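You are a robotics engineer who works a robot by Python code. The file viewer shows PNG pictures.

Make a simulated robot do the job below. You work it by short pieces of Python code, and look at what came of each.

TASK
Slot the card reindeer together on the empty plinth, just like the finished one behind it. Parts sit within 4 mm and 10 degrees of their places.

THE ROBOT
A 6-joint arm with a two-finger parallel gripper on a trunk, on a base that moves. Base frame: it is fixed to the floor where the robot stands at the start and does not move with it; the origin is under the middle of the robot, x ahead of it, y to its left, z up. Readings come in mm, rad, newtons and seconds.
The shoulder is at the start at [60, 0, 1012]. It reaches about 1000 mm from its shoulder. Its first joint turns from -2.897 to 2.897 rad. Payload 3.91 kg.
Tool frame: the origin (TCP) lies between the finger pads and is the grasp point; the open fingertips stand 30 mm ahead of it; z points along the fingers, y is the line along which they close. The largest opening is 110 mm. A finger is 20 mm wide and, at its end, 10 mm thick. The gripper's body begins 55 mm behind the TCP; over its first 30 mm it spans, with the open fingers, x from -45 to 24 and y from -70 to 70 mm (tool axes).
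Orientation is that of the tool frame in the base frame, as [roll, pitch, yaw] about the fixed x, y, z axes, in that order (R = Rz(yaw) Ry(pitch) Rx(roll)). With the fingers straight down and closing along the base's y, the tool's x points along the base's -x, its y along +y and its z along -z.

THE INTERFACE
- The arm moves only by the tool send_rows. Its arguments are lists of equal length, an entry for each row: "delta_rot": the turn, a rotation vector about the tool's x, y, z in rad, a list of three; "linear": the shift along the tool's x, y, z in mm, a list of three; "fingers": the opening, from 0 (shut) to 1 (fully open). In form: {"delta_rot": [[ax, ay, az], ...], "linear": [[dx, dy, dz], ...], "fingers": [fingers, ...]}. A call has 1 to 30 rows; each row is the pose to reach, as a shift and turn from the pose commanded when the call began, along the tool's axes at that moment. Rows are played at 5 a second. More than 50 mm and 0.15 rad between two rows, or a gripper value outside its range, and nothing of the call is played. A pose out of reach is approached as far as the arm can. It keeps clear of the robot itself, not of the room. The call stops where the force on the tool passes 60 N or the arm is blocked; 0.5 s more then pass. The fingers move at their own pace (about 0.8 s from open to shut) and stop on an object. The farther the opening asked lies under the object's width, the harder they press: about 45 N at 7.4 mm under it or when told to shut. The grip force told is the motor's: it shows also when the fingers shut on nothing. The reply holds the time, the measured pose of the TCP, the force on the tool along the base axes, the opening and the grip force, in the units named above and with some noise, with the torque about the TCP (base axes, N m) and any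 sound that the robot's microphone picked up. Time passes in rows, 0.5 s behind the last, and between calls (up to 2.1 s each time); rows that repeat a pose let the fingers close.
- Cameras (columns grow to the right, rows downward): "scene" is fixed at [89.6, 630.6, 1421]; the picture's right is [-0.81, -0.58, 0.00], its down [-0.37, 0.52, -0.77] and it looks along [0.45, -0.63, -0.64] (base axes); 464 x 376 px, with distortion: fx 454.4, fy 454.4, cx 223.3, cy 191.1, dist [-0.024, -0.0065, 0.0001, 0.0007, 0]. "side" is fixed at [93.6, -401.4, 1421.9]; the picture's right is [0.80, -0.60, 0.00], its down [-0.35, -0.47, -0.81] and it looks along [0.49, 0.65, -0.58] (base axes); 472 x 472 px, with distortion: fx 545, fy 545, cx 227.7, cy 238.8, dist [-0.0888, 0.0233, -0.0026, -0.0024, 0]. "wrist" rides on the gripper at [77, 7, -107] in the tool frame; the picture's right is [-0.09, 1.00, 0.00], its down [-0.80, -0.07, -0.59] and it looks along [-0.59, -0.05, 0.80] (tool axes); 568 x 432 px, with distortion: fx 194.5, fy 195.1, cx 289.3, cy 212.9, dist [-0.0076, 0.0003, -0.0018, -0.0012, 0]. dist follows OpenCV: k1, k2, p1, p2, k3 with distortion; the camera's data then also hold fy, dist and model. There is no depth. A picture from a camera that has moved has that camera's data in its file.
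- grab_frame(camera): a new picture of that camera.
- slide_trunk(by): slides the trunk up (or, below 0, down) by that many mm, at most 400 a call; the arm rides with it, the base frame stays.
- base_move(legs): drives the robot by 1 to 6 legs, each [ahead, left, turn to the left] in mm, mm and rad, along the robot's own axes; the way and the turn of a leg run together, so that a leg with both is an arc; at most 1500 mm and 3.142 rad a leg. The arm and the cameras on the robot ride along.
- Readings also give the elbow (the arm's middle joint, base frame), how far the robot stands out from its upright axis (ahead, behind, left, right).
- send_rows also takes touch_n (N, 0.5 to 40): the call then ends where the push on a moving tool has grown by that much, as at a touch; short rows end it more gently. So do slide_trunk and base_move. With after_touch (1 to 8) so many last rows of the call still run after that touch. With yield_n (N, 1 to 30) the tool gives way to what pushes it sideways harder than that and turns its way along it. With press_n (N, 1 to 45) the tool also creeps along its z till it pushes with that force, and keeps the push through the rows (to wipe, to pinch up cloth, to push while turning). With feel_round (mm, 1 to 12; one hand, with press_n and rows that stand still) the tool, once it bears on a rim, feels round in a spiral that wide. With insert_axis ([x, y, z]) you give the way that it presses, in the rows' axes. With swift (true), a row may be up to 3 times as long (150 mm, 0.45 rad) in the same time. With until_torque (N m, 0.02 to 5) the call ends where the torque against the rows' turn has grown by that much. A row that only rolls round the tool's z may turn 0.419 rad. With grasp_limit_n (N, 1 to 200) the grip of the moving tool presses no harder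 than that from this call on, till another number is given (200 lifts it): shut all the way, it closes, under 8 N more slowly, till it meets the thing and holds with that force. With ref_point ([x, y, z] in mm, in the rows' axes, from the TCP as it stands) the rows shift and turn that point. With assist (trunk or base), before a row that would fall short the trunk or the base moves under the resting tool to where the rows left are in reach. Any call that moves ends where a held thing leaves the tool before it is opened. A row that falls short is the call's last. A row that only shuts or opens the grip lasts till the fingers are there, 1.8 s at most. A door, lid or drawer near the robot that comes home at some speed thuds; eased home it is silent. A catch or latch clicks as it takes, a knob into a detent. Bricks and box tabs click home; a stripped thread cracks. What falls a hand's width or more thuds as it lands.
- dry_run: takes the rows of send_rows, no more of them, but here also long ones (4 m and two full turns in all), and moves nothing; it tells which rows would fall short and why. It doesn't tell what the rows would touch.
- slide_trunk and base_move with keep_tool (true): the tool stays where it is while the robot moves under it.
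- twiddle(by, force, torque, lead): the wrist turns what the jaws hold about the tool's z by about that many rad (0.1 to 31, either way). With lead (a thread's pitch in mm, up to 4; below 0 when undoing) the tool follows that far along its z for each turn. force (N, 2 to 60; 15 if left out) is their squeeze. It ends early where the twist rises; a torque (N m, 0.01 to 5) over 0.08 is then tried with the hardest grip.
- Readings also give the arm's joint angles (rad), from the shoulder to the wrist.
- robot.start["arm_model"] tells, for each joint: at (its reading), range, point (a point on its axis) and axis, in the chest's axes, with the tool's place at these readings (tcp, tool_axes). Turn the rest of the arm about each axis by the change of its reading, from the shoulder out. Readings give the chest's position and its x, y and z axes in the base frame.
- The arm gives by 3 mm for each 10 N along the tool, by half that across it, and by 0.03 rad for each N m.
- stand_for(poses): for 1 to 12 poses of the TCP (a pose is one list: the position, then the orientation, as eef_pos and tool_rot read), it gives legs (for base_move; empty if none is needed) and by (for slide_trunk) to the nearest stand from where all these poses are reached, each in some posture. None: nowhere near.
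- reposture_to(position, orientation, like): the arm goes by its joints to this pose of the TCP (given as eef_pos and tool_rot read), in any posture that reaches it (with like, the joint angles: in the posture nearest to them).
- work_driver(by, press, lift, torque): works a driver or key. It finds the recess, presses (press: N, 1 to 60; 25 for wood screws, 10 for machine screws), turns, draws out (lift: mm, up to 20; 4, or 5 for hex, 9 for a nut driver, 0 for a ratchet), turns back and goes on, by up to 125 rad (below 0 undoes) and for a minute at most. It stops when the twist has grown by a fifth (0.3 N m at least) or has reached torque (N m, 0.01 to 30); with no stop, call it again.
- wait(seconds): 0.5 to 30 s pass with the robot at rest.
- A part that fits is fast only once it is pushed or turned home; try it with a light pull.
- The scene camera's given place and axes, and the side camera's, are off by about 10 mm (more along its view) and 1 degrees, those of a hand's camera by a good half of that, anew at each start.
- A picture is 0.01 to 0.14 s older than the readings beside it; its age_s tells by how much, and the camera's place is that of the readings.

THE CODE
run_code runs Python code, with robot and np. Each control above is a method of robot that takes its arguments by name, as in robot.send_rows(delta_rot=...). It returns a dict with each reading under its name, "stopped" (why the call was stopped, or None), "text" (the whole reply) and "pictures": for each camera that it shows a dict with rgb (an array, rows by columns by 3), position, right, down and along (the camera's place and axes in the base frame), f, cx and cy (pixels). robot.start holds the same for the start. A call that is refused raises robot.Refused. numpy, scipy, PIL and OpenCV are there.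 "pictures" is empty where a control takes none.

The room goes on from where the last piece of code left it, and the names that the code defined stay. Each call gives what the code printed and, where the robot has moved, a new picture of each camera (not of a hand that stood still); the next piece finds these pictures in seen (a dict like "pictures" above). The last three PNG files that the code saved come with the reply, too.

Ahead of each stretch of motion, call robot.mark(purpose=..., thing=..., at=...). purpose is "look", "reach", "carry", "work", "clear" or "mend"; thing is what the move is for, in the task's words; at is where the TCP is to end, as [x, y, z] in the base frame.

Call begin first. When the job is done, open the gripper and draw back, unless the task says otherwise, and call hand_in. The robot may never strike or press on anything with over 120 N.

Request:
begin()

```text
The code runs in /workdir/runs/start0.
time: 0.0
eef_pos: [462.0, -198.6, 1038.8]
tool_rot: [3.142, -0.001, -3.141]
contact_force: [0.7, -1.1, 0.1]
ft_torque: [0.0, 0.03, 0.01]
width: 110.1
grasp_force: 0.0
joint angles: [0.314, 0.415, 0.0, 1.538, 0.0, 1.189, -0.314]
elbow: [181.1, -37.5, 1426.1]
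trunk travel left (down, up): [-427.0, 113.0]
robot x, y, heading: [-1.0, 2.0, 0.002]
stands out: [532.0, 280.0, 280.0, 280.0]
chest position: [0.7, 0.6, 1013.0]
chest axes: [[1.0, 0.0, -0.0008], [0.0, 1.0, 0.0005], [0.0008, -0.0005, 1.0]]
at 0 s; pictures: scene, wrist, side
```

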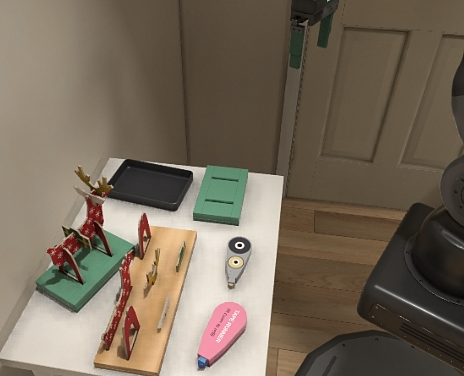

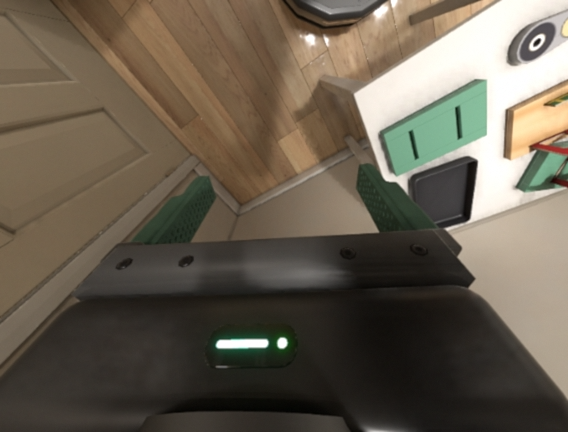

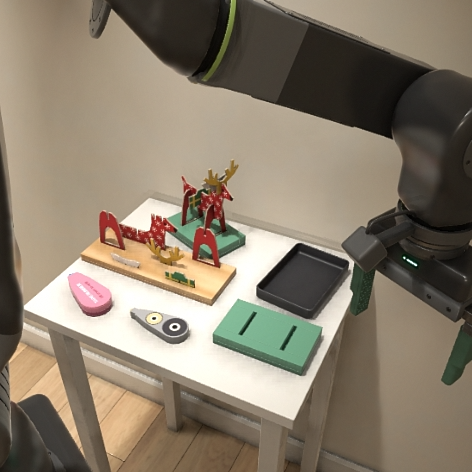

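```python
import numpy as np, cv2, os
from PIL import Image
print(robot.start.keys())
P=robot.start['pictures']
for k,v in P.items():
    print(k,{a:(b if a!='rgb' else b.shape) for a,b in v.items()})
print(robot.start['arm_model'])
def crop(im,box,s,name):
    x0,y0,x1,y1=box
    c=cv2.resize(im[y0:y1,x0:x1],None,fx=s,fy=s,interpolation=cv2.INTER_CUBIC)
    Image.fromarray(c).save(name)
crop(P['side']['rgb'],(60,140,360,390),4,'a.png')
crop(P['scene']['rgb'],(0,140,290,376),4,'b.png')
crop(P['wrist']['rgb'],(340,0,568,250),4,'c.png')
```

```text
dict_keys(['stopped', 'text', 'time', 'eef_pos', 'tool_rot', 'contact_force', 'ft_torque', 'width', 'grasp_force', 'joint angles', 'elbow', 'trunk travel left (down, up)', 'robot x, y, heading', 'stands out', 'chest position', 'chest axes', 'pictures', 'arm_model'])
scene {'position': array([  89.6,  630.6, 1421. ]), 'right': array([-0.8147, -0.5798,  0.    ]), 'down': array([-0.3713,  0.5217, -0.7681]), 'along': array([ 0.4454, -0.6258, -0.6403]), 'f': 454.4, 'cx': 223.3, 'cy': 191.1, 'fy': 454.4, 'dist': array([-0.024 , -0.0065,  0.0001,  0.0007,  0.    ]), 'model': 'radial', 'age_s': 0.063, 'rgb': (376, 464, 3)}
wrist {'position': array([ 384.9, -192.6, 1147.7]), 'right': array([ 8.820e-02,  9.961e-01, -1.000e-04]), 'down': array([ 0.8018, -0.0709,  0.5933]), 'along': array([ 0.591 , -0.0524, -0.8049]), 'f': 194.5, 'cx': 289.3, 'cy': 212.9, 'fy': 195.1, 'dist': array([-0.0076,  0.0003, -0.0018, -0.0012,  0.    ]), 'model': 'radial', 'age_s': 0.038, 'rgb': (432, 568, 3)}
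side {'position': array([  93.6, -401.4, 1421.9]), 'right': array([ 0.8017, -0.5977,  0.    ]), 'down': array([-0.3489, -0.4679, -0.812 ]), 'along': array([ 0.4853,  0.651 , -0.5837]), 'f': 545.0, 'cx': 227.7, 'cy': 238.8, 'fy': 545.0, 'dist': array([-0.0888,  0.0233, -0.0026, -0.0024,  0.    ]), 'model': 'radial', 'age_s': 0.057, 'rgb': (472, 472, 3)}
{'at': [0.31346, 0.41574, 0.0, 1.53746, -0.00017, 1.18839, -0.31329], 'range': [[-2.86234, 2.86234], [-1.46608, 2.05949], [0.0, 0.0], [0.03491, 2.6529], [-2.86234, 2.86234], [-2.00713, 2.00713], [-3.00197, 3.00197]], 'point': [[59.4, 0.4, -179.8], [59.2, 0.5, 0.2], [108.7, -15.5, 118.2], [180.6, -38.7, 413.8], [264.6, -66.0, 324.6], [460.6, -198.0, 233.4], [460.7, -198.0, 163.4]], 'axis': [[0.0008, -0.0005, -1.0], [0.3083, 0.9513, -0.0002], [0.0, 0.0, 0.0], [0.3083, 0.9513, -0.0002], [0.8829, -0.2863, -0.3723], [0.3083, 0.9513, -0.0003], [0.0008, -0.0006, -1.0]], 'slides': [False, False, False, False, False, False, False], 'tcp': [460.8, -198.1, 28.4], 'tool_axes': [[-1.0, 0.0001, -0.0008], [0.0001, 1.0, -0.0006], [0.0008, -0.0006, -1.0]]}
at 0 s; pictures: a.png, b.png, c.png
```

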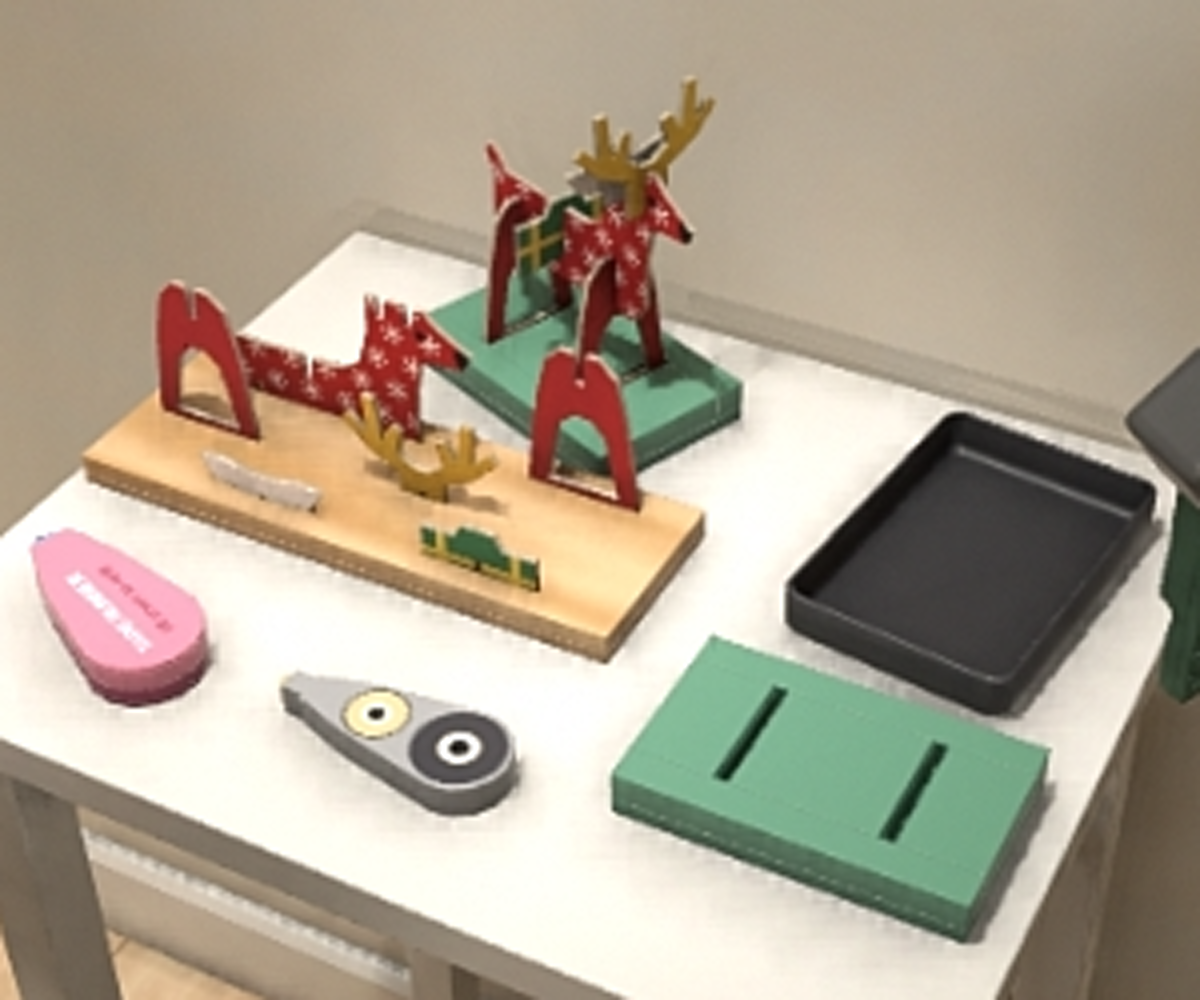

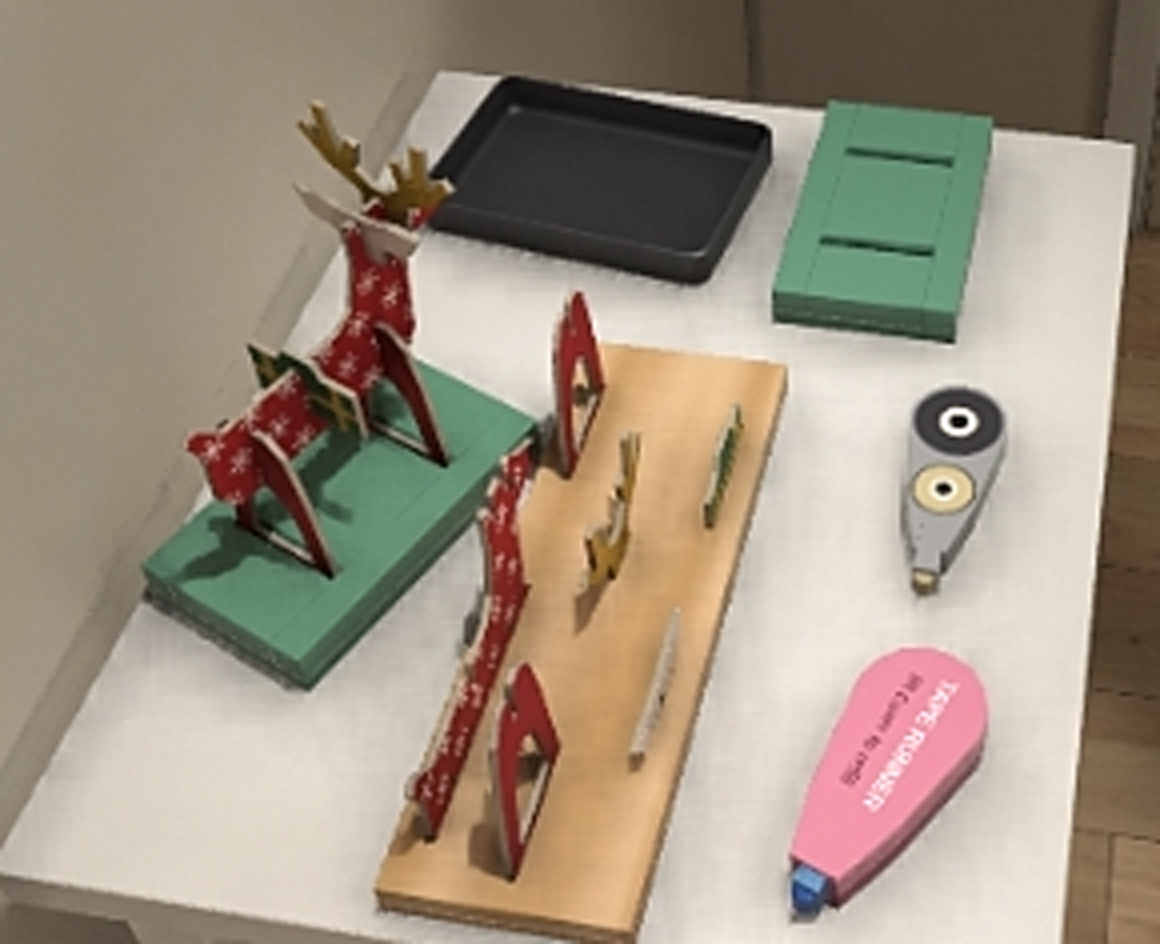

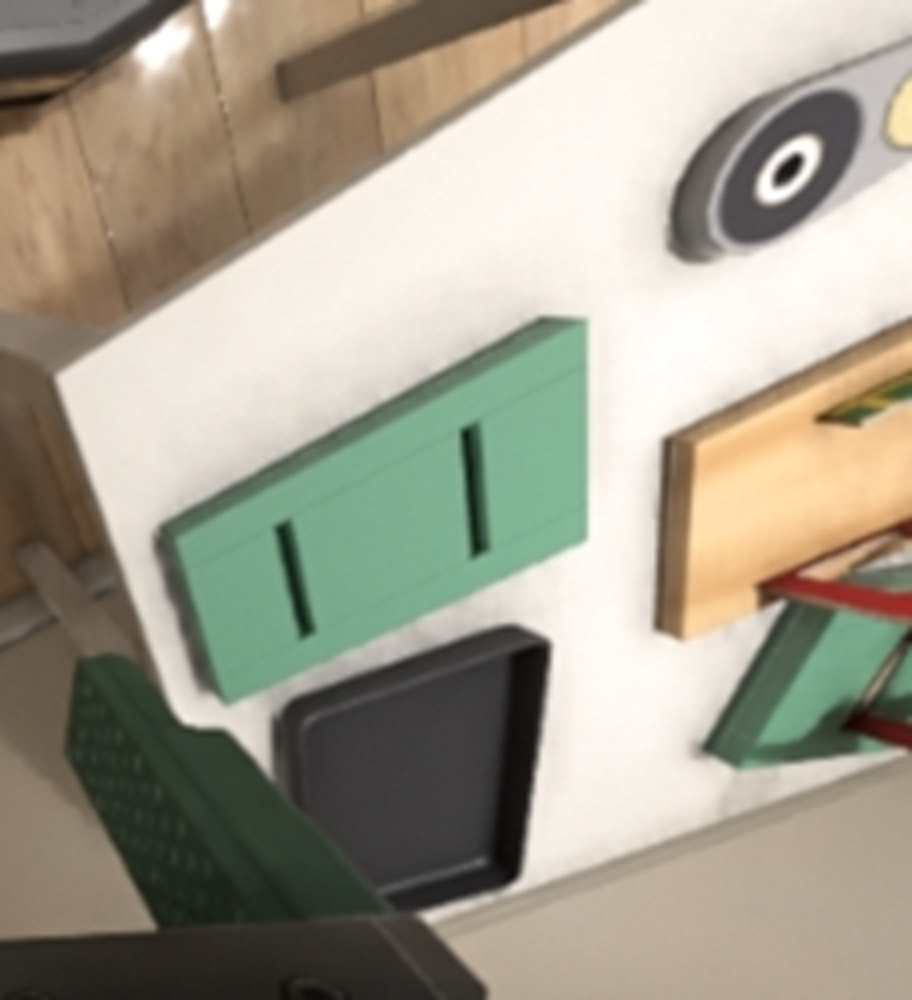

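```python
def avg(cam,n=8):
    ims=[]
    for i in range(n):
        r=robot.grab_frame(camera=cam)
        p=r['pictures'][cam]; ims.append(p['rgb'].astype(np.float32))
    q=dict(p); q['rgb']=np.clip(np.mean(ims,0)+.5,0,255).astype(np.uint8); q['reading']={k:v for k,v in r.items() if k!='pictures'}
    return q
S0=avg('side',10); C0=avg('scene',10); W0=avg('wrist',10)
print(W0['reading'])
def crop(im,box,s,name=None,grid=10,gam=1.0):
    x0,y0,x1,y1=box
    sub=im[y0:y1,x0:x1]
    if gam!=1: sub=(255*(sub/255.)**gam).astype(np.uint8)
    c=cv2.resize(sub,None,fx=s,fy=s,interpolation=cv2.INTER_CUBIC).copy()
    if grid:
        for x in range((x0//grid+1)*grid,x1,grid):
            X=int((x-x0+.5)*s); cv2.line(c,(X,0),(X,8),(0,0,255),1); cv2.putText(c,str(x),(X-12,20),0,0.4,(0,0,255),1)
            for y in range((y0//grid+1)*grid,y1,grid):
                Y=int((y-y0+.5)*s); cv2.circle(c,(X,Y),1,(0,128,255),-1)
        for y in range((y0//grid+1)*grid,y1,grid):
            Y=int((y-y0+.5)*s); cv2.line(c,(0,Y),(8,Y),(0,0,255),1); cv2.putText(c,str(y),(10,Y+4),0,0.4,(0,0,255),1)
    if name: Image.fromarray(c).save(name)
    return c
crop(S0['rgb'],(155,150,255,265),10,'a.png',gam=.8)
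crop(C0['rgb'],(30,155,145,315),8,'b.png',gam=.8)
crop(S0['rgb'],(75,200,245,310),8,'c.png',gam=.8)
```

```text
{'stopped': None, 'text': 'taken', 'taken': ''}
at 0 s; pictures: a.png, b.png, c.png
```

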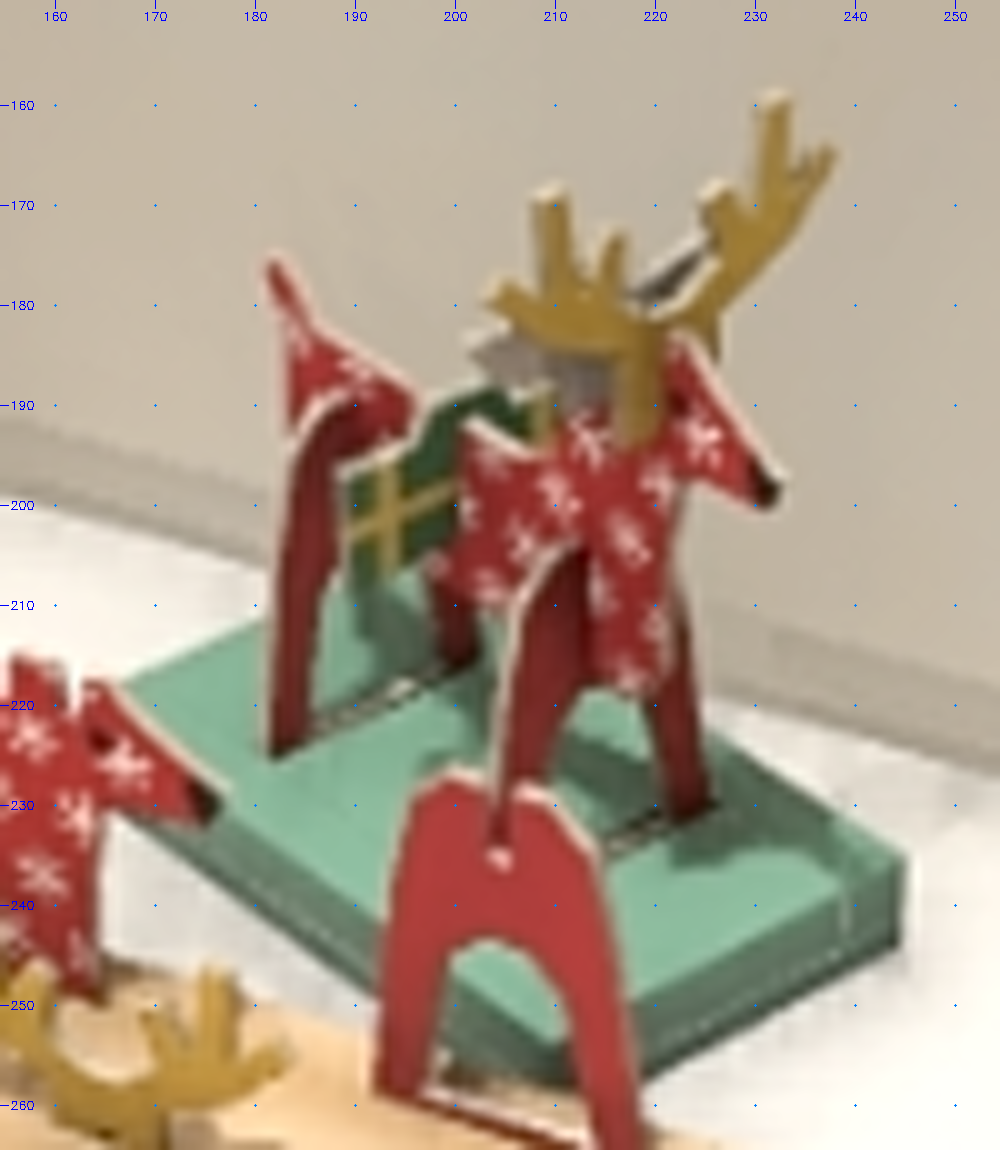

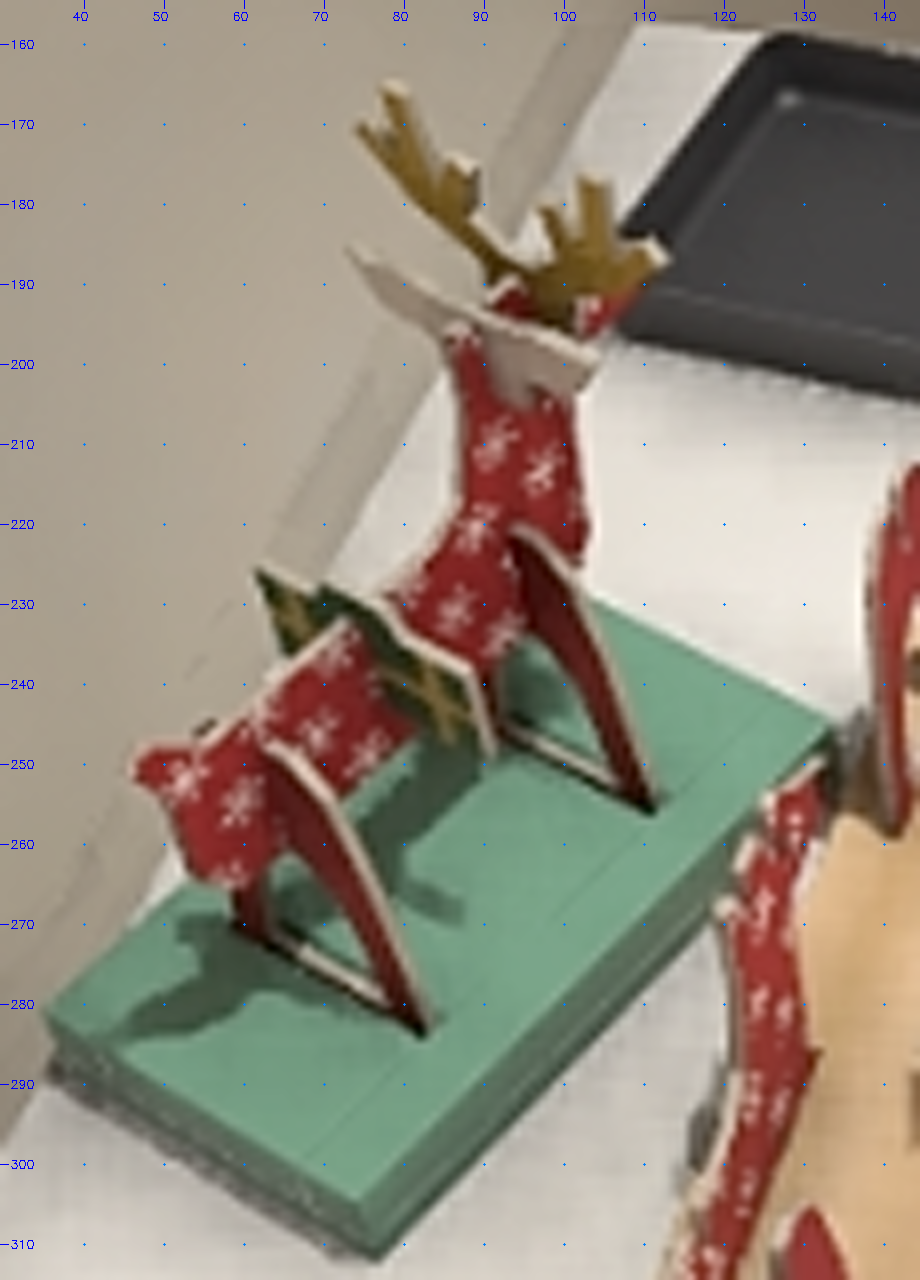

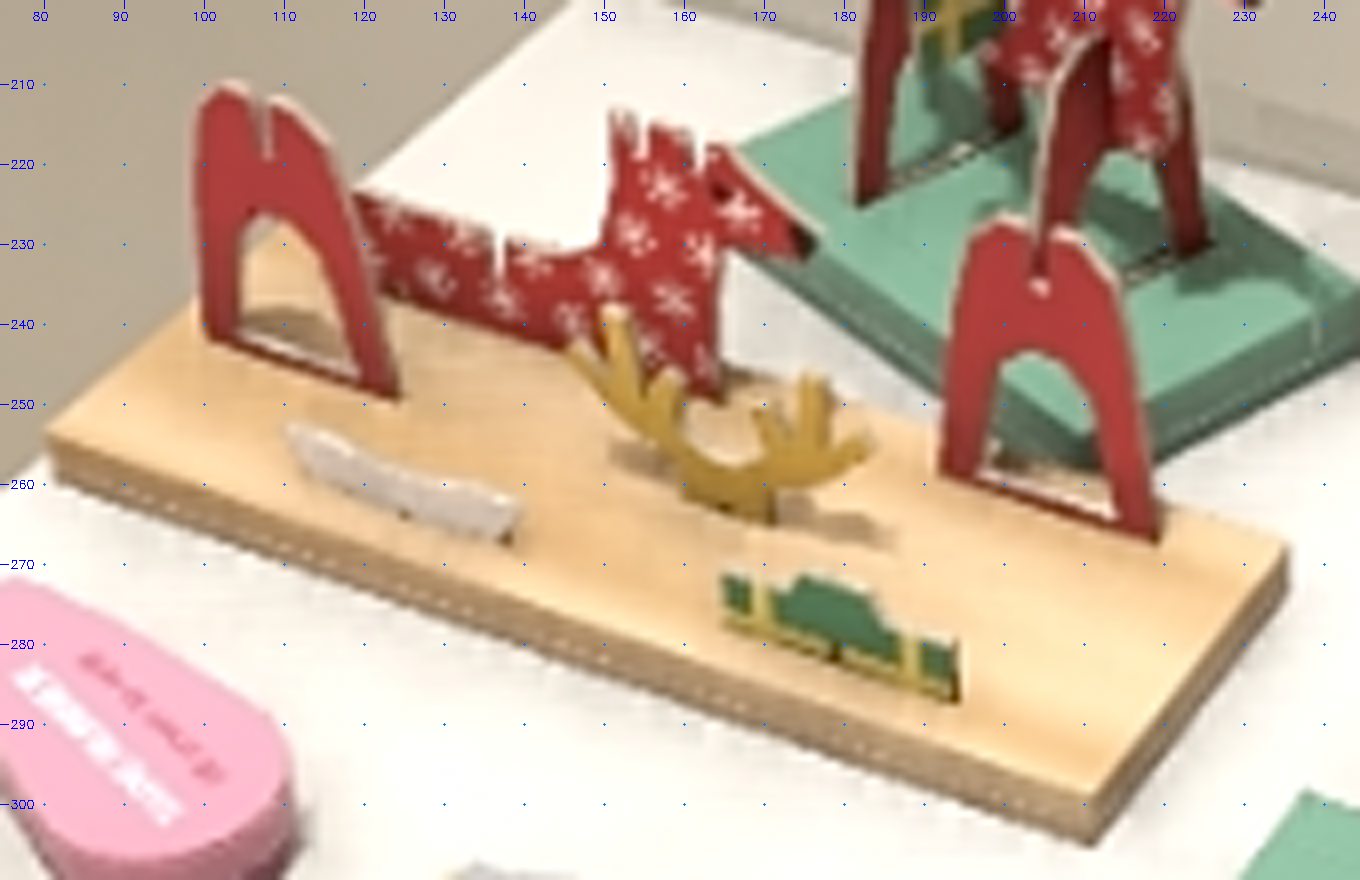

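```python
crop(S0['rgb'],(200,285,335,385),9,'a.png',gam=1.2)
crop(C0['rgb'],(180,155,290,235),10,'b.png')
crop(W0['rgb'],(345,65,525,190),7,'c.png')
```

```text
at 0 s; pictures: a.png, b.png, c.png
```

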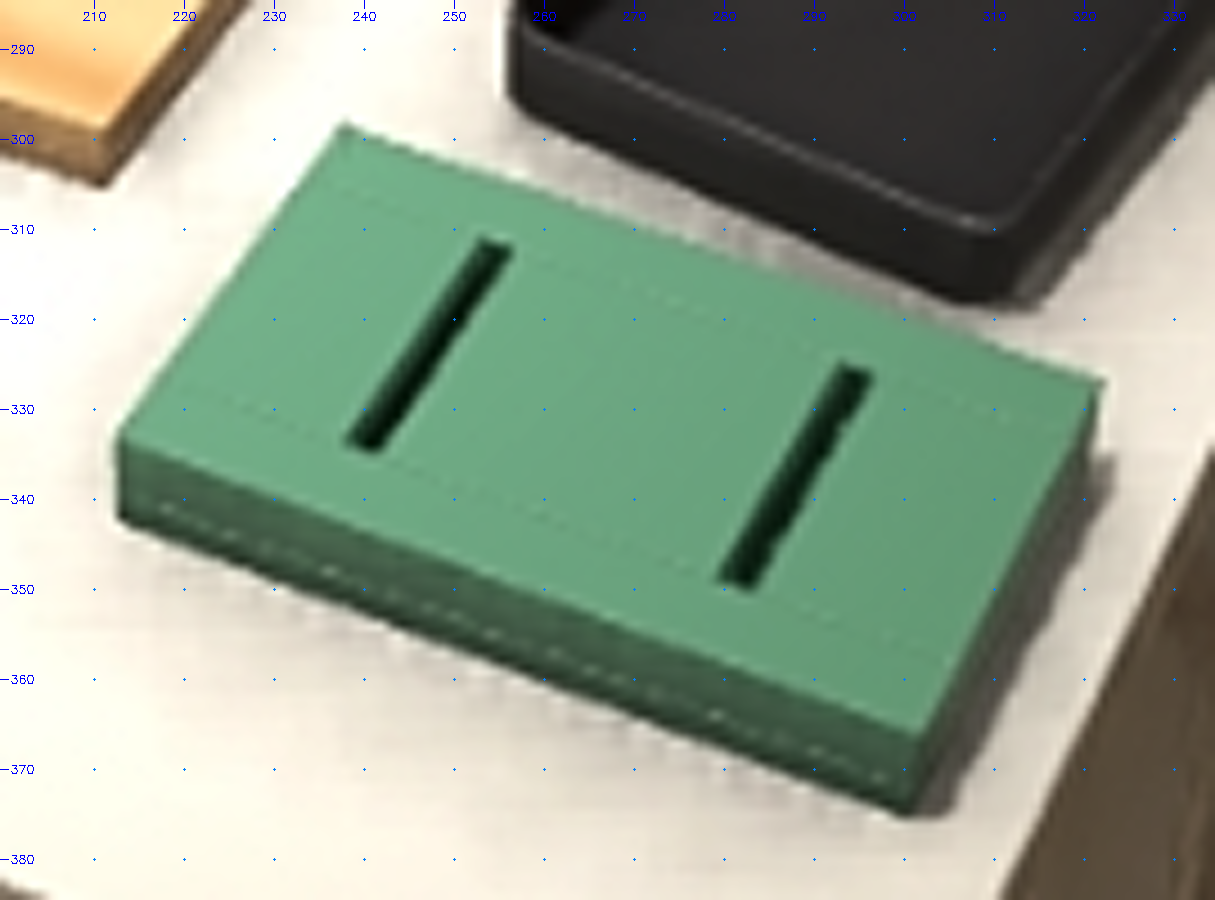

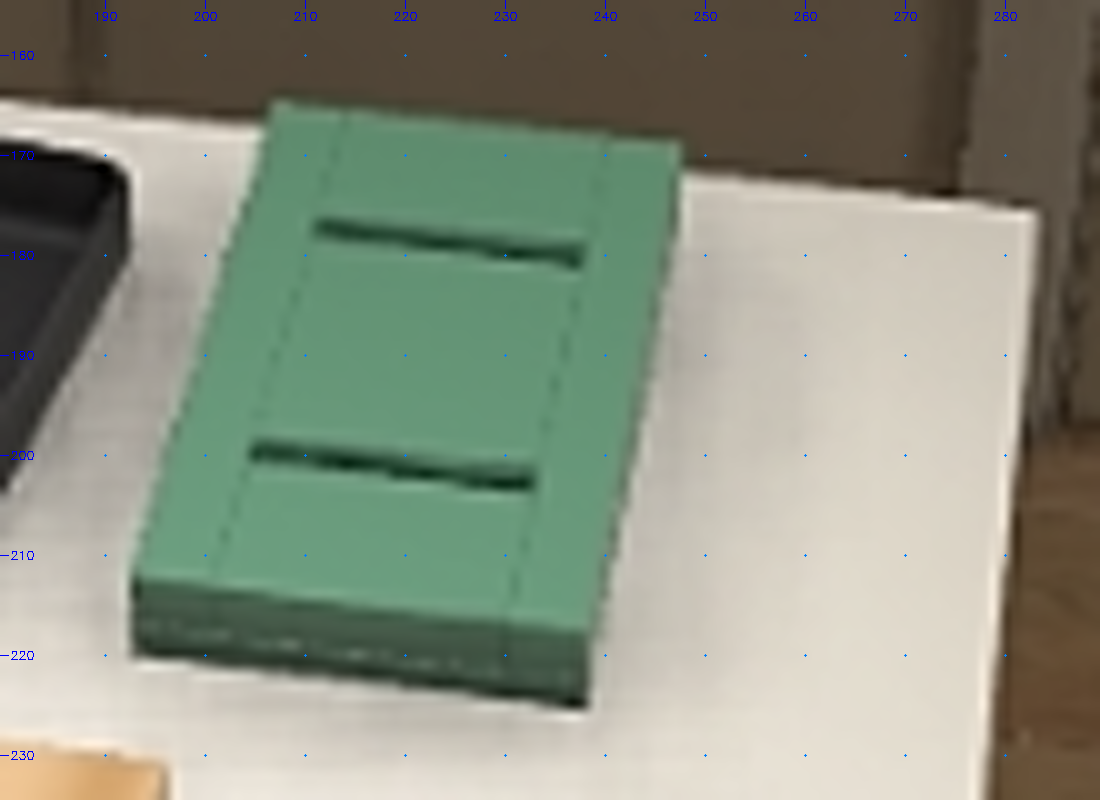

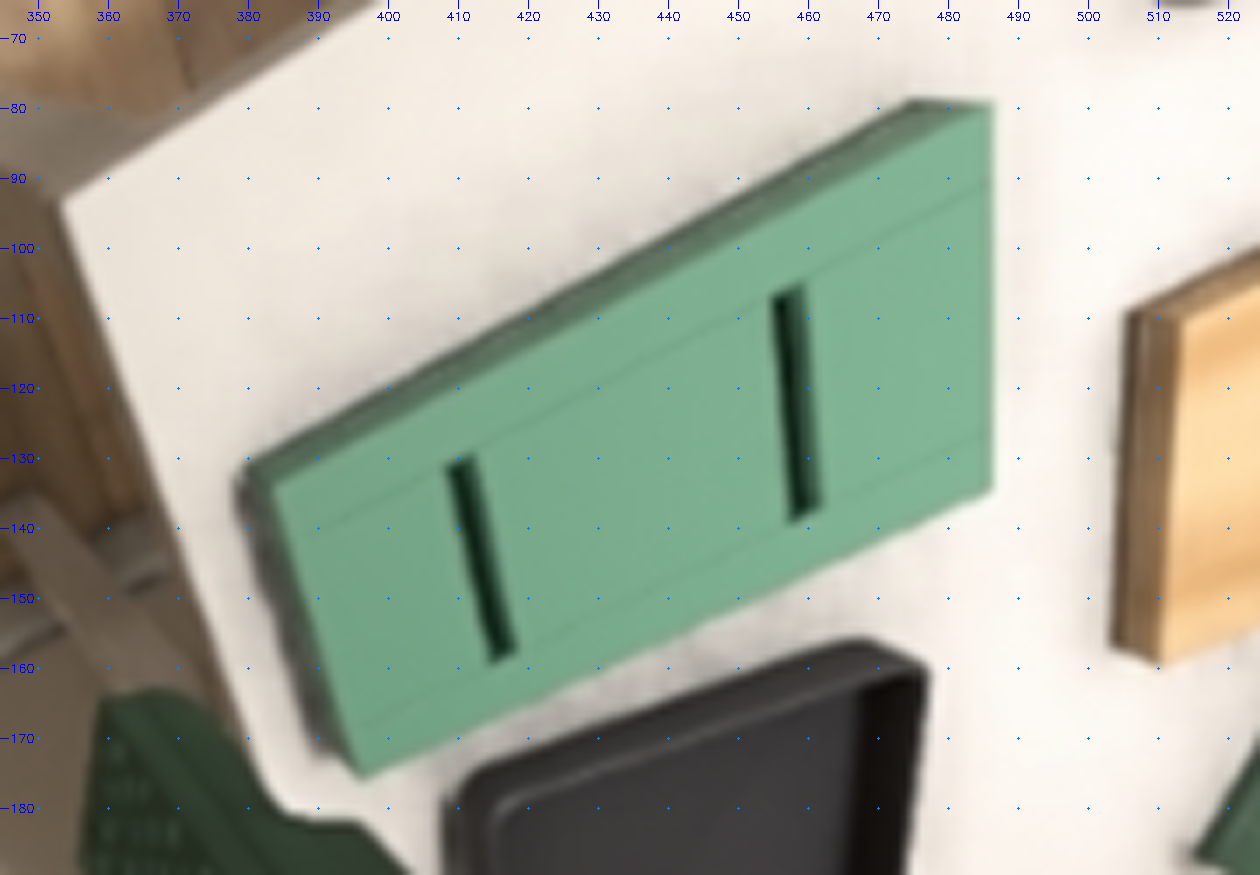

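```python
crop(C0['rgb'],(85,205,210,376),7,'a.png',gam=.8)
crop(W0['rgb'],(470,0,568,230),5,'b.png')
crop(S0['rgb'],(10,180,370,440),3,'c.png',grid=20,gam=1.3)
```

```text
at 0 s; pictures: a.png, b.png, c.png
```

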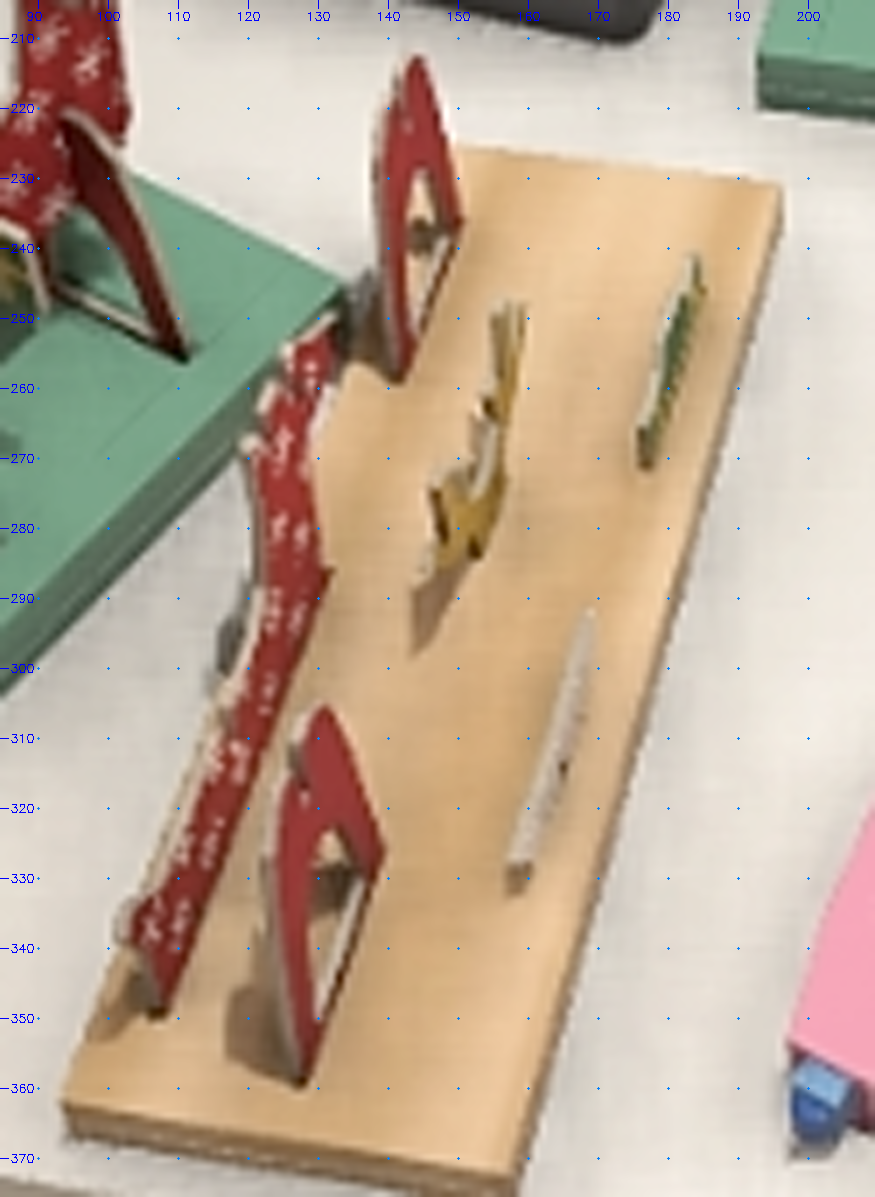

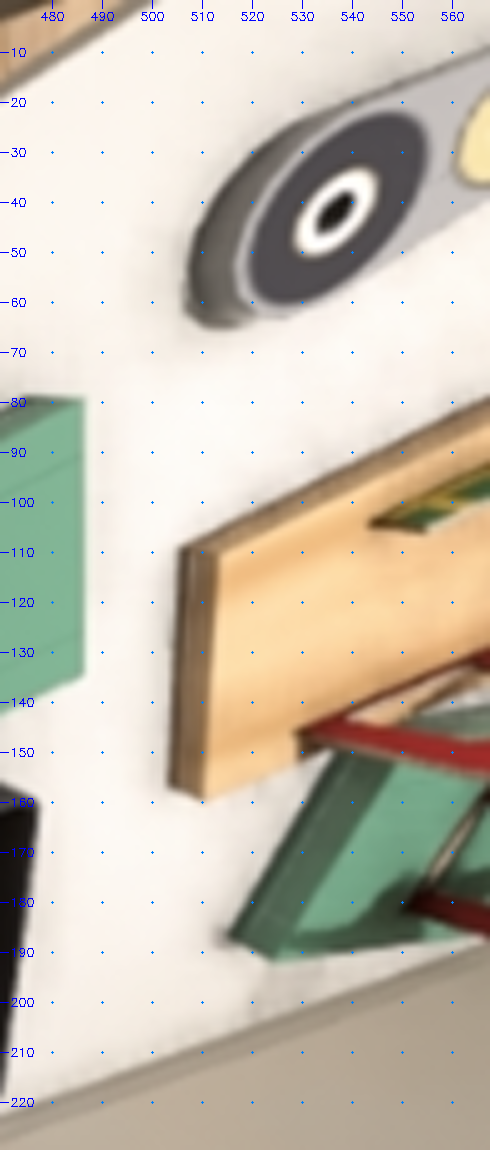

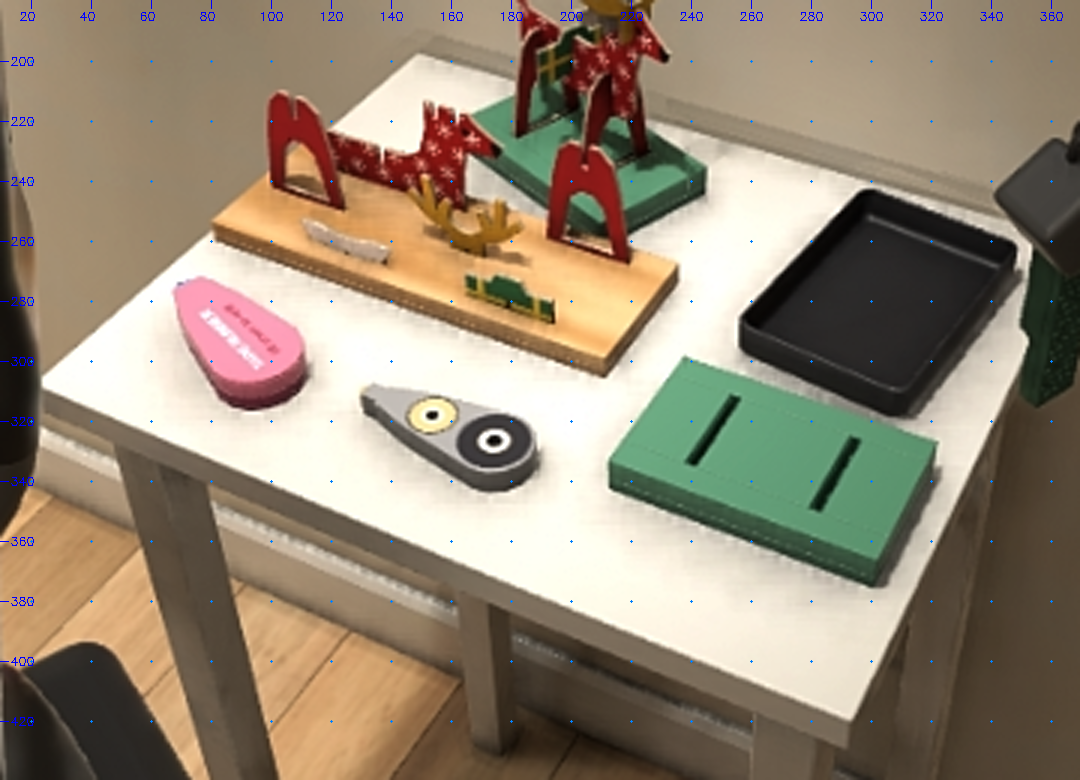

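```python
from scipy.spatial.transform import Rotation as Rot
from scipy.optimize import least_squares
np.set_printoptions(precision=2,suppress=True,linewidth=160)
class Cam:
    def __init__(s,p,corr=None):
        s.p=p; s.pos0=np.array(p['position'],float)
        M=np.array([p['right'],p['down'],p['along']],float).T
        u,_,vt=np.linalg.svd(M); s.R0=u@vt
        s.K=np.array([[p['f'],0,p['cx']],[0,p['fy'],p['cy']],[0,0,1.]]); s.d=np.array(p['dist'],float)
        s.set(np.zeros(6) if corr is None else corr); s.rgb=p['rgb']
    def set(s,c):
        s.c=np.array(c); s.pos=s.pos0+s.R0@s.c[:3]; s.R=s.R0@Rot.from_rotvec(s.c[3:6]).as_matrix(); return s
    def proj(s,X):
        X=np.asarray(X,float); q=(X.reshape(-1,3)-s.pos)@s.R
        x=q[:,0]/q[:,2]; y=q[:,1]/q[:,2]; r2=x*x+y*y; k1,k2,p1,p2,k3=s.d
        f=1+k1*r2+k2*r2*r2
        xd=x*f+2*p1*x*y+p2*(r2+2*x*x); yd=y*f+p1*(r2+2*y*y)+2*p2*x*y
        o=np.stack([s.K[0,0]*xd+s.K[0,2],s.K[1,1]*yd+s.K[1,2]],1)
        return o[0] if X.ndim==1 else o
    def ray(s,uv):
        n=cv2.undistortPointsIter(np.array(uv,float).reshape(1,1,2),s.K,s.d,None,None,(3,50,1e-9))[0,0]
        d=s.R@np.array([n[0],n[1],1]); return d/np.linalg.norm(d)
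    def plane(s,uv,p0,n=(0,0,1)):
        if np.isscalar(p0): p0=np.array([0,0,p0])
        d=s.ray(uv); n=np.array(n,float); return s.pos+d*((np.array(p0)-s.pos)@n)/(d@n)
def tri(obs):
    A=np.zeros((3,3)); b=np.zeros(3)
    for c,uv in obs:
        d=c.ray(uv); M=np.eye(3)-np.outer(d,d); A+=M; b+=M@c.pos
    return np.linalg.solve(A,b)
def px(x0,y0,s): return lambda X,Y:(x0+X/s-.5,y0+Y/s-.5)
cams={'S':Cam(S0),'C':Cam(C0),'W0':Cam(W0)}
s1=px(200,285,9); c1=px(180,155,10); w1=px(345,65,7); s2=px(75,200,8); c2=px(85,205,7); s3=px(10,180,3); w2=px(470,0,5); s4=px(155,150,10); c4=px(30,155,8)
OBS={
'Pfl':{'S':s1(343,121),'C':c1(131,576),'W0':w1(993,490)},
'Pfr':{'S':s1(1106,381),'C':c1(270,99),'W0':w1(361,780)},
'Pnr':{'S':s1(918,737),'C':c1(684,143),'W0':w1(272,486)},
'Pnl':{'S':s1(115,437),'C':c1(590,630),'W0':w1(993,102)},
'Pnlb':{'S':s1(118,519),'C':c1(588,710),'W0':w1(912,98)},
'SLf':{'S':s1(497,241),'C':c1(249,450),'W0':w1(805,517)},
'SLn':{'S':s1(362,448),'C':c1(536,483),'W0':w1(787,287)},
'SRf':{'S':s1(857,367),'C':c1(315,226),'W0':w1(504,659)},
'SRn':{'S':s1(735,587),'C':c1(585,257),'W0':w1(459,459)},
'Tnr':{'S':s3(850,721),'C':c1(1039,211),'W0':w1(60,204)},
'Rnr':{'S':s2(1092,796),'C':c2(782,186),'W0':w1(1183,320)},
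'Rfr':{'S':s2(1290,543),'W0':w1(1161,668)},
'Rnl':{'S':s2(45,430),'C':c2(517,1177)},
'hub':{'S':s3(494,440),'C':(239.2,245.0),'W0':w2(335,209)},
'hub2':{'S':s3(432,415),'C':(235.4,261.7)},
'Tfl':{'S':s3(417,53),'C':(-0.8,358.5)},
'antF':{'S':s4(775,92),'C':c4(392,84)},
'antN':{'S':s4(551,187),'C':c4(592,177)},
}
for k,o in OBS.items():
    X=tri([(cams[c],uv) for c,uv in o.items()]); print(k,X,[np.round(cams[c].proj(X)-uv,1) for c,uv in o.items()])
def BA(OBS,cams,groups,flat=[],verbose=True):
    keys=list(OBS); X0=np.array([tri([(cams[c],uv) for c,uv in OBS[k].items()]) for k in keys])
    G=['S','C','W']
    def res(v):
        for n,c in cams.items(): g=G.index(n[0]); c.set(v[6*g:6*g+6])
        X=v[18:].reshape(-1,3); r=[]
        for i,k in enumerate(keys):
            for c,uv in OBS[k].items(): r+=list((cams[c].proj(X[i])-uv)/0.35)
        for g,(sp,sr) in enumerate([(7,.012),(7,.012),(3.5,.007)]):
            r+=list(v[6*g:6*g+3]/sp)+list(v[6*g+3:6*g+6]/sr)
        for f in flat:
            z=np.array([X[keys.index(k),2] for k in f]); r+=list((z-z.mean())/.1)
        return np.array(r)
    s=least_squares(res,np.r_[np.zeros(18),X0.ravel()],loss='soft_l1',x_scale='jac'); res(s.x)
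    X=dict(zip(keys,s.x[18:].reshape(-1,3)))
    if verbose:
        for g in range(3): print(G[g],s.x[6*g:6*g+3],np.degrees(s.x[6*g+3:6*g+6]))
        for k in keys: print(k,X[k],[np.round(cams[c].proj(X[k])-uv,1) for c,uv in OBS[k].items()])
    return X,s.x[:18]
FLAT=[['Pfl','Pfr','Pnr','Pnl','SLf','SLn','SRf','SRn'],['Tnr','Tfl','Pnlb'],['Rnr','Rfr','Rnl']]
X,cv_=BA(OBS,cams,None,FLAT)
```

```text
Pfl [509.34 129.61 816.63] [array([-0.3,  0. ]), array([4.4, 3.1]), array([0.5, 6.5])]
Pfr [573.81  -4.82 819.66] [array([ 0.3, -0.8]), array([4.9, 4.2]), array([1.1, 6.8])]
Pnr [492.24 -45.38 821.68] [array([ 0.5, -1.1]), array([4.9, 3. ]), array([1.1, 6.8])]
Pnl [428.85  88.7  817.26] [array([-0.3, -0.2]), array([4.4, 2.1]), array([-0.2,  7.5])]
Pnlb [428.96  88.72 796.21] [array([-0.4,  0.2]), array([4.3, 1.9]), array([0.2, 7.1])]
SLf [512.01  87.02 817.21] [array([ 0. , -0.1]), array([4.5, 3.2]), array([0.9, 6.6])]
SLn [460.42  60.56 817.92] [array([-0.3,  0. ]), array([4.4, 2.4]), array([0.4, 7.2])]
SRf [541.55  23.67 819.13] [array([ 0.3, -0.5]), array([4.6, 3.6]), array([1.1, 6.5])]
SRn [490.27  -2.41 819.68] [array([ 0.1, -0.5]), array([4.5, 2.8]), array([0.8, 6.7])]
Tnr [431.91 -95.77 801.49] [array([ 0.4, -1.2]), array([4.3, 1.8]), array([0.9, 6.3])]
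Rnr [476.64 160.52 809.59] [array([-0.5,  0. ]), array([4.5, 2.8]), array([-0.1,  6.9])]
Rfr [542.78 177.54 830.59] [array([0.1, 1.8]), array([2. , 1.1])]
Rnl [357.   414.59 805.45] [array([ 0.3, -0.3]), array([0.4, 0.4])]
hub [391.97 141.66 810.23] [array([-0.7,  0.5]), array([4.4, 1.7]), array([-0.7,  8.6])]
hub2 [380.97 180.23 808.85] [array([ 1.5, -1.4]), array([1.3, 1.2])]
Tfl [572.64 534.12 791.92] [array([ 0.3, -0.4]), array([0.5, 0.6])]
antF [618.93 285.81 980.04] [array([ 1.6, -2.7]), array([2. , 2.8])]
antN [566.77 281.36 978.41] [array([ 1.3, -2.1]), array([1.6, 2.2])]
S [ -6.28  -1.13 -13.42] [-0.67 -0.09  0.09]
C [ 2.89 -1.96  2.83] [-1.61  0.42 -0.1 ]
W [1.48 0.62 2.08] [-0.14 -0.29 -0.28]
Pfl [504.85 134.91 800.04] [array([0.1, 0.1]), array([-0.1, -0. ]), array([ 0. , -0.1])]
Pfr [571.9   -1.42 800.05] [array([-0.1,  0. ]), array([0.2, 0.4]), array([-0. ,  0.5])]
Pnr [489.43 -41.68 800.05] [array([ 0.1, -0. ]), array([0.1, 0.3]), array([-0.,  0.])]
Pnl [423.15  94.79 800.04] [array([-0.1, -0.4]), array([ 0. , -0.1]), array([-0.2, -0.1])]
Pnlb [423.37  94.89 777.66] [array([-0.1,  0.1]), array([-0.2, -0. ]), array([-0., -0.])]
SLf [507.84  91.92 800.03] [array([0.2, 0.1]), array([ 0.1, -0.1]), array([0.3, 0. ])]
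SLn [455.56  65.96 800.04] [array([-0.2,  0.1]), array([-0. , -0.3]), array([0. , 0.1])]
SRf [538.71  27.84 800.05] [array([0.1, 0.2]), array([-0. ,  0.2]), array([0.1, 0. ])]
SRn [486.75   1.92 800.04] [array([-0.1, -0. ]), array([-0.1, -0.2]), array([-0.1, -0. ])]
Tnr [427.98 -93.27 777.65] [array([0., 0.]), array([-0.1, -0.3]), array([ 0.1, -0.1])]
Rnr [471.35 166.38 793.4 ] [array([ 0. , -0.1]), array([0.1, 0. ]), array([-0., -0.])]
Rfr [558.12 209.7  793.4 ] [array([ 0.1, -0.5]), array([-0.1, -0.4])]
Rnl [344.24 420.16 793.41] [array([0. , 0.1]), array([-0.,  0.])]
hub [385.19 148.41 793.75] [array([-0.1,  0.1]), array([0.2, 0. ]), array([0.1, 0.3])]
hub2 [368.7  185.4  793.61] [array([ 0.1, -0.1]), array([0.1, 0.1])]
Tfl [561.73 539.37 777.66] [array([-0.1,  0.3]), array([-0.1, -0.1])]
antF [608.86 288.96 967.58] [array([ 0.2, -0.3]), array([0.1, 0.2])]
antN [556.33 284.93 966.59] [array([-0.1,  0.2]), array([-0.1, -0.1])]
at 0 s; pictures: none, as the robot has not moved
```

```python
S,C=cams['S'],cams['C']
zr=X['Rnr'][2]
U=X['Rnr']-X['Rnl']; U[2]=0; U/=np.linalg.norm(U); V=np.array([-U[1],U[0],0]); Z=np.array([0,0,1.])
print(U,V,np.degrees(np.arctan2(U[1],U[0])))
O=X['Rnl']
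def uv(P): d=P-O; return np.array([d@U,d@V,P[2]])
for n,pts in {'legA':[s2(203,337),s2(400,400)],'legB':[s2(940,473),s2(1160,543)],'body':[s2(385,300),s2(722,402)],'ant':[s2(684,497),s2(775,523)],'ear':[s2(320,492),s2(512,545)],'sad':[s2(722,627),s2(958,702)]}.items():
    print(n,'S',[uv(S.plane(p,zr)) for p in pts])
for n,pts in {'legA':[c2(303,1087),c2(385,850)],'legB':[c2(400,383),c2(463,222)],'body':[c2(160,1018),c2(331,570)],'ant':[c2(478,560),c2(507,480)],'ear':[c2(525,890),c2(592,650)],'sad':[c2(648,470),c2(705,290)]}.items():
    print(n,'C',[uv(C.plane(p,zr)) for p in pts])
def rect(cam,o,a,b,ra,rb,s=8,grid=10,name=None,gam=1):
    A=np.arange(ra[0],ra[1],1/s); B=np.arange(rb[1],rb[0],-1/s)
    AA,BB=np.meshgrid(A,B); Pw=o+AA[...,None]*a+BB[...,None]*b
    m=cam.proj(Pw.reshape(-1,3)).reshape(*AA.shape,2).astype(np.float32)
    im=cv2.remap(cam.rgb,m[...,0],m[...,1],cv2.INTER_CUBIC)
    if gam!=1: im=(255*(im/255.)**gam).astype(np.uint8)
    if grid:
        for x in range(int(np.ceil(ra[0]/grid))*grid,int(ra[1]),grid):
            Xp=int(round((x-ra[0])*s)); cv2.putText(im,str(x),(Xp-10,14),0,0.4,(0,0,255),1)
            for y in range(int(np.ceil(rb[0]/grid))*grid,int(rb[1]),grid):
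                Yp=int(round((rb[1]-y)*s)); cv2.drawMarker(im,(Xp,Yp),(0,160,255),cv2.MARKER_CROSS,5,1)
        for y in range(int(np.ceil(rb[0]/grid))*grid,int(rb[1]),grid):
            Yp=int(round((rb[1]-y)*s)); cv2.putText(im,str(y),(2,Yp+4),0,0.4,(0,0,255),1)
    if name: Image.fromarray(im).save(name)
    return im
# finished plinth
Fp=[C.plane(c4(45,1015),800.),C.plane(c4(362,1202),800.),C.plane(c4(833,727),800.),S.plane(s4(905,855),800.)]
print(Fp)
print('legs fin',C.plane(c4(428,1035),800.),C.plane(c4(235,925),800.),C.plane(c4(657,812),800.),S.plane(s4(270,757),800.),S.plane(s4(478,660),800.),S.plane(s4(717,805),800.))
```

```text
[ 0.45 -0.89  0.  ] [0.89 0.45 0.  ] -63.396328474564164
legA S [array([ 10.84,  47.35, 793.4 ]), array([ 69.22,  48.24, 793.4 ])]
legB S [array([199.48,  82.07, 793.4 ]), array([257.63,  82.19, 793.4 ])]
body S [array([ 42.  ,  80.21, 793.4 ]), array([139.05,  82.43, 793.4 ])]
ant S [array([150.49,  47.41, 793.4 ]), array([174.53,  48.72, 793.4 ])]
ear S [array([ 73.11,  10.54, 793.4 ]), array([124.51,  14.56, 793.4 ])]
sad S [array([183.27,  11.61, 793.4 ]), array([243.26,  13.3 , 793.4 ])]
legA C [array([ 12.29,  49.47, 793.4 ]), array([ 69.8 ,  48.45, 793.4 ])]
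legB C [array([200.98,  83.01, 793.4 ]), array([257.59,  82.03, 793.4 ])]
body C [array([ 22.7 ,  84.47, 793.4 ]), array([141.9 ,  83.07, 793.4 ])]
ant C [array([150.32,  48.81, 793.4 ]), array([175.05,  48.11, 793.4 ])]
ear C [array([ 64.92,  15.04, 793.4 ]), array([129.2 ,  15.41, 793.4 ])]
sad C [array([183.54,  14.34, 793.4 ]), array([243.96,  12.89, 793.4 ])]
[array([617.26, 422.12, 800.  ]), array([526.77, 414.38, 800.  ]), array([538.21, 265.73, 800.  ]), array([627.66, 271.21, 800.  ])]
legs fin [547.48 378.29 800.  ] [603.66 382.72 800.  ] [552.52 306.93 800.  ] [545.84 374.63 800.  ] [599.37 378.33 800.  ] [608.14 307.06 800.  ]
at 0 s; pictures: none, as the robot has not moved
```

```python
O0=np.array([O[0],O[1],0.])
a=rect(S,O0+82*V,U,Z,(10,275),(780,890),s=5)
b=rect(S,O0+48*V,U,Z,(0,265),(780,885),s=5)
c=rect(S,O0+13*V,U,Z,(0,265),(780,830),s=5)
Image.fromarray(np.vstack([a,b,c])).save('a.png')
Fc=(Fp[0]+Fp[1]+Fp[2]+Fp[3])/4; Fu=(Fp[2]-Fp[1]+Fp[3]-Fp[0]); Fu/=np.linalg.norm(Fu); Fv=np.cross(Z,Fu)
print(Fc,Fu,Fv); Fc0=Fc*[1,1,0]
rect(S,Fc0-2*Fv,Fu,Z,(-90,100),(790,980),s=6,name='b.png',gam=.7)
rect(C,Fc0-2*Fv,Fu,Z,(-90,100),(790,980),s=6,name='c.png',gam=.7)
```

```text
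[577.48 343.36 800.  ] [ 0.07 -1.    0.  ] [ 1.    0.07 -0.  ]
at 0 s; pictures: a.png, b.png, c.png
```

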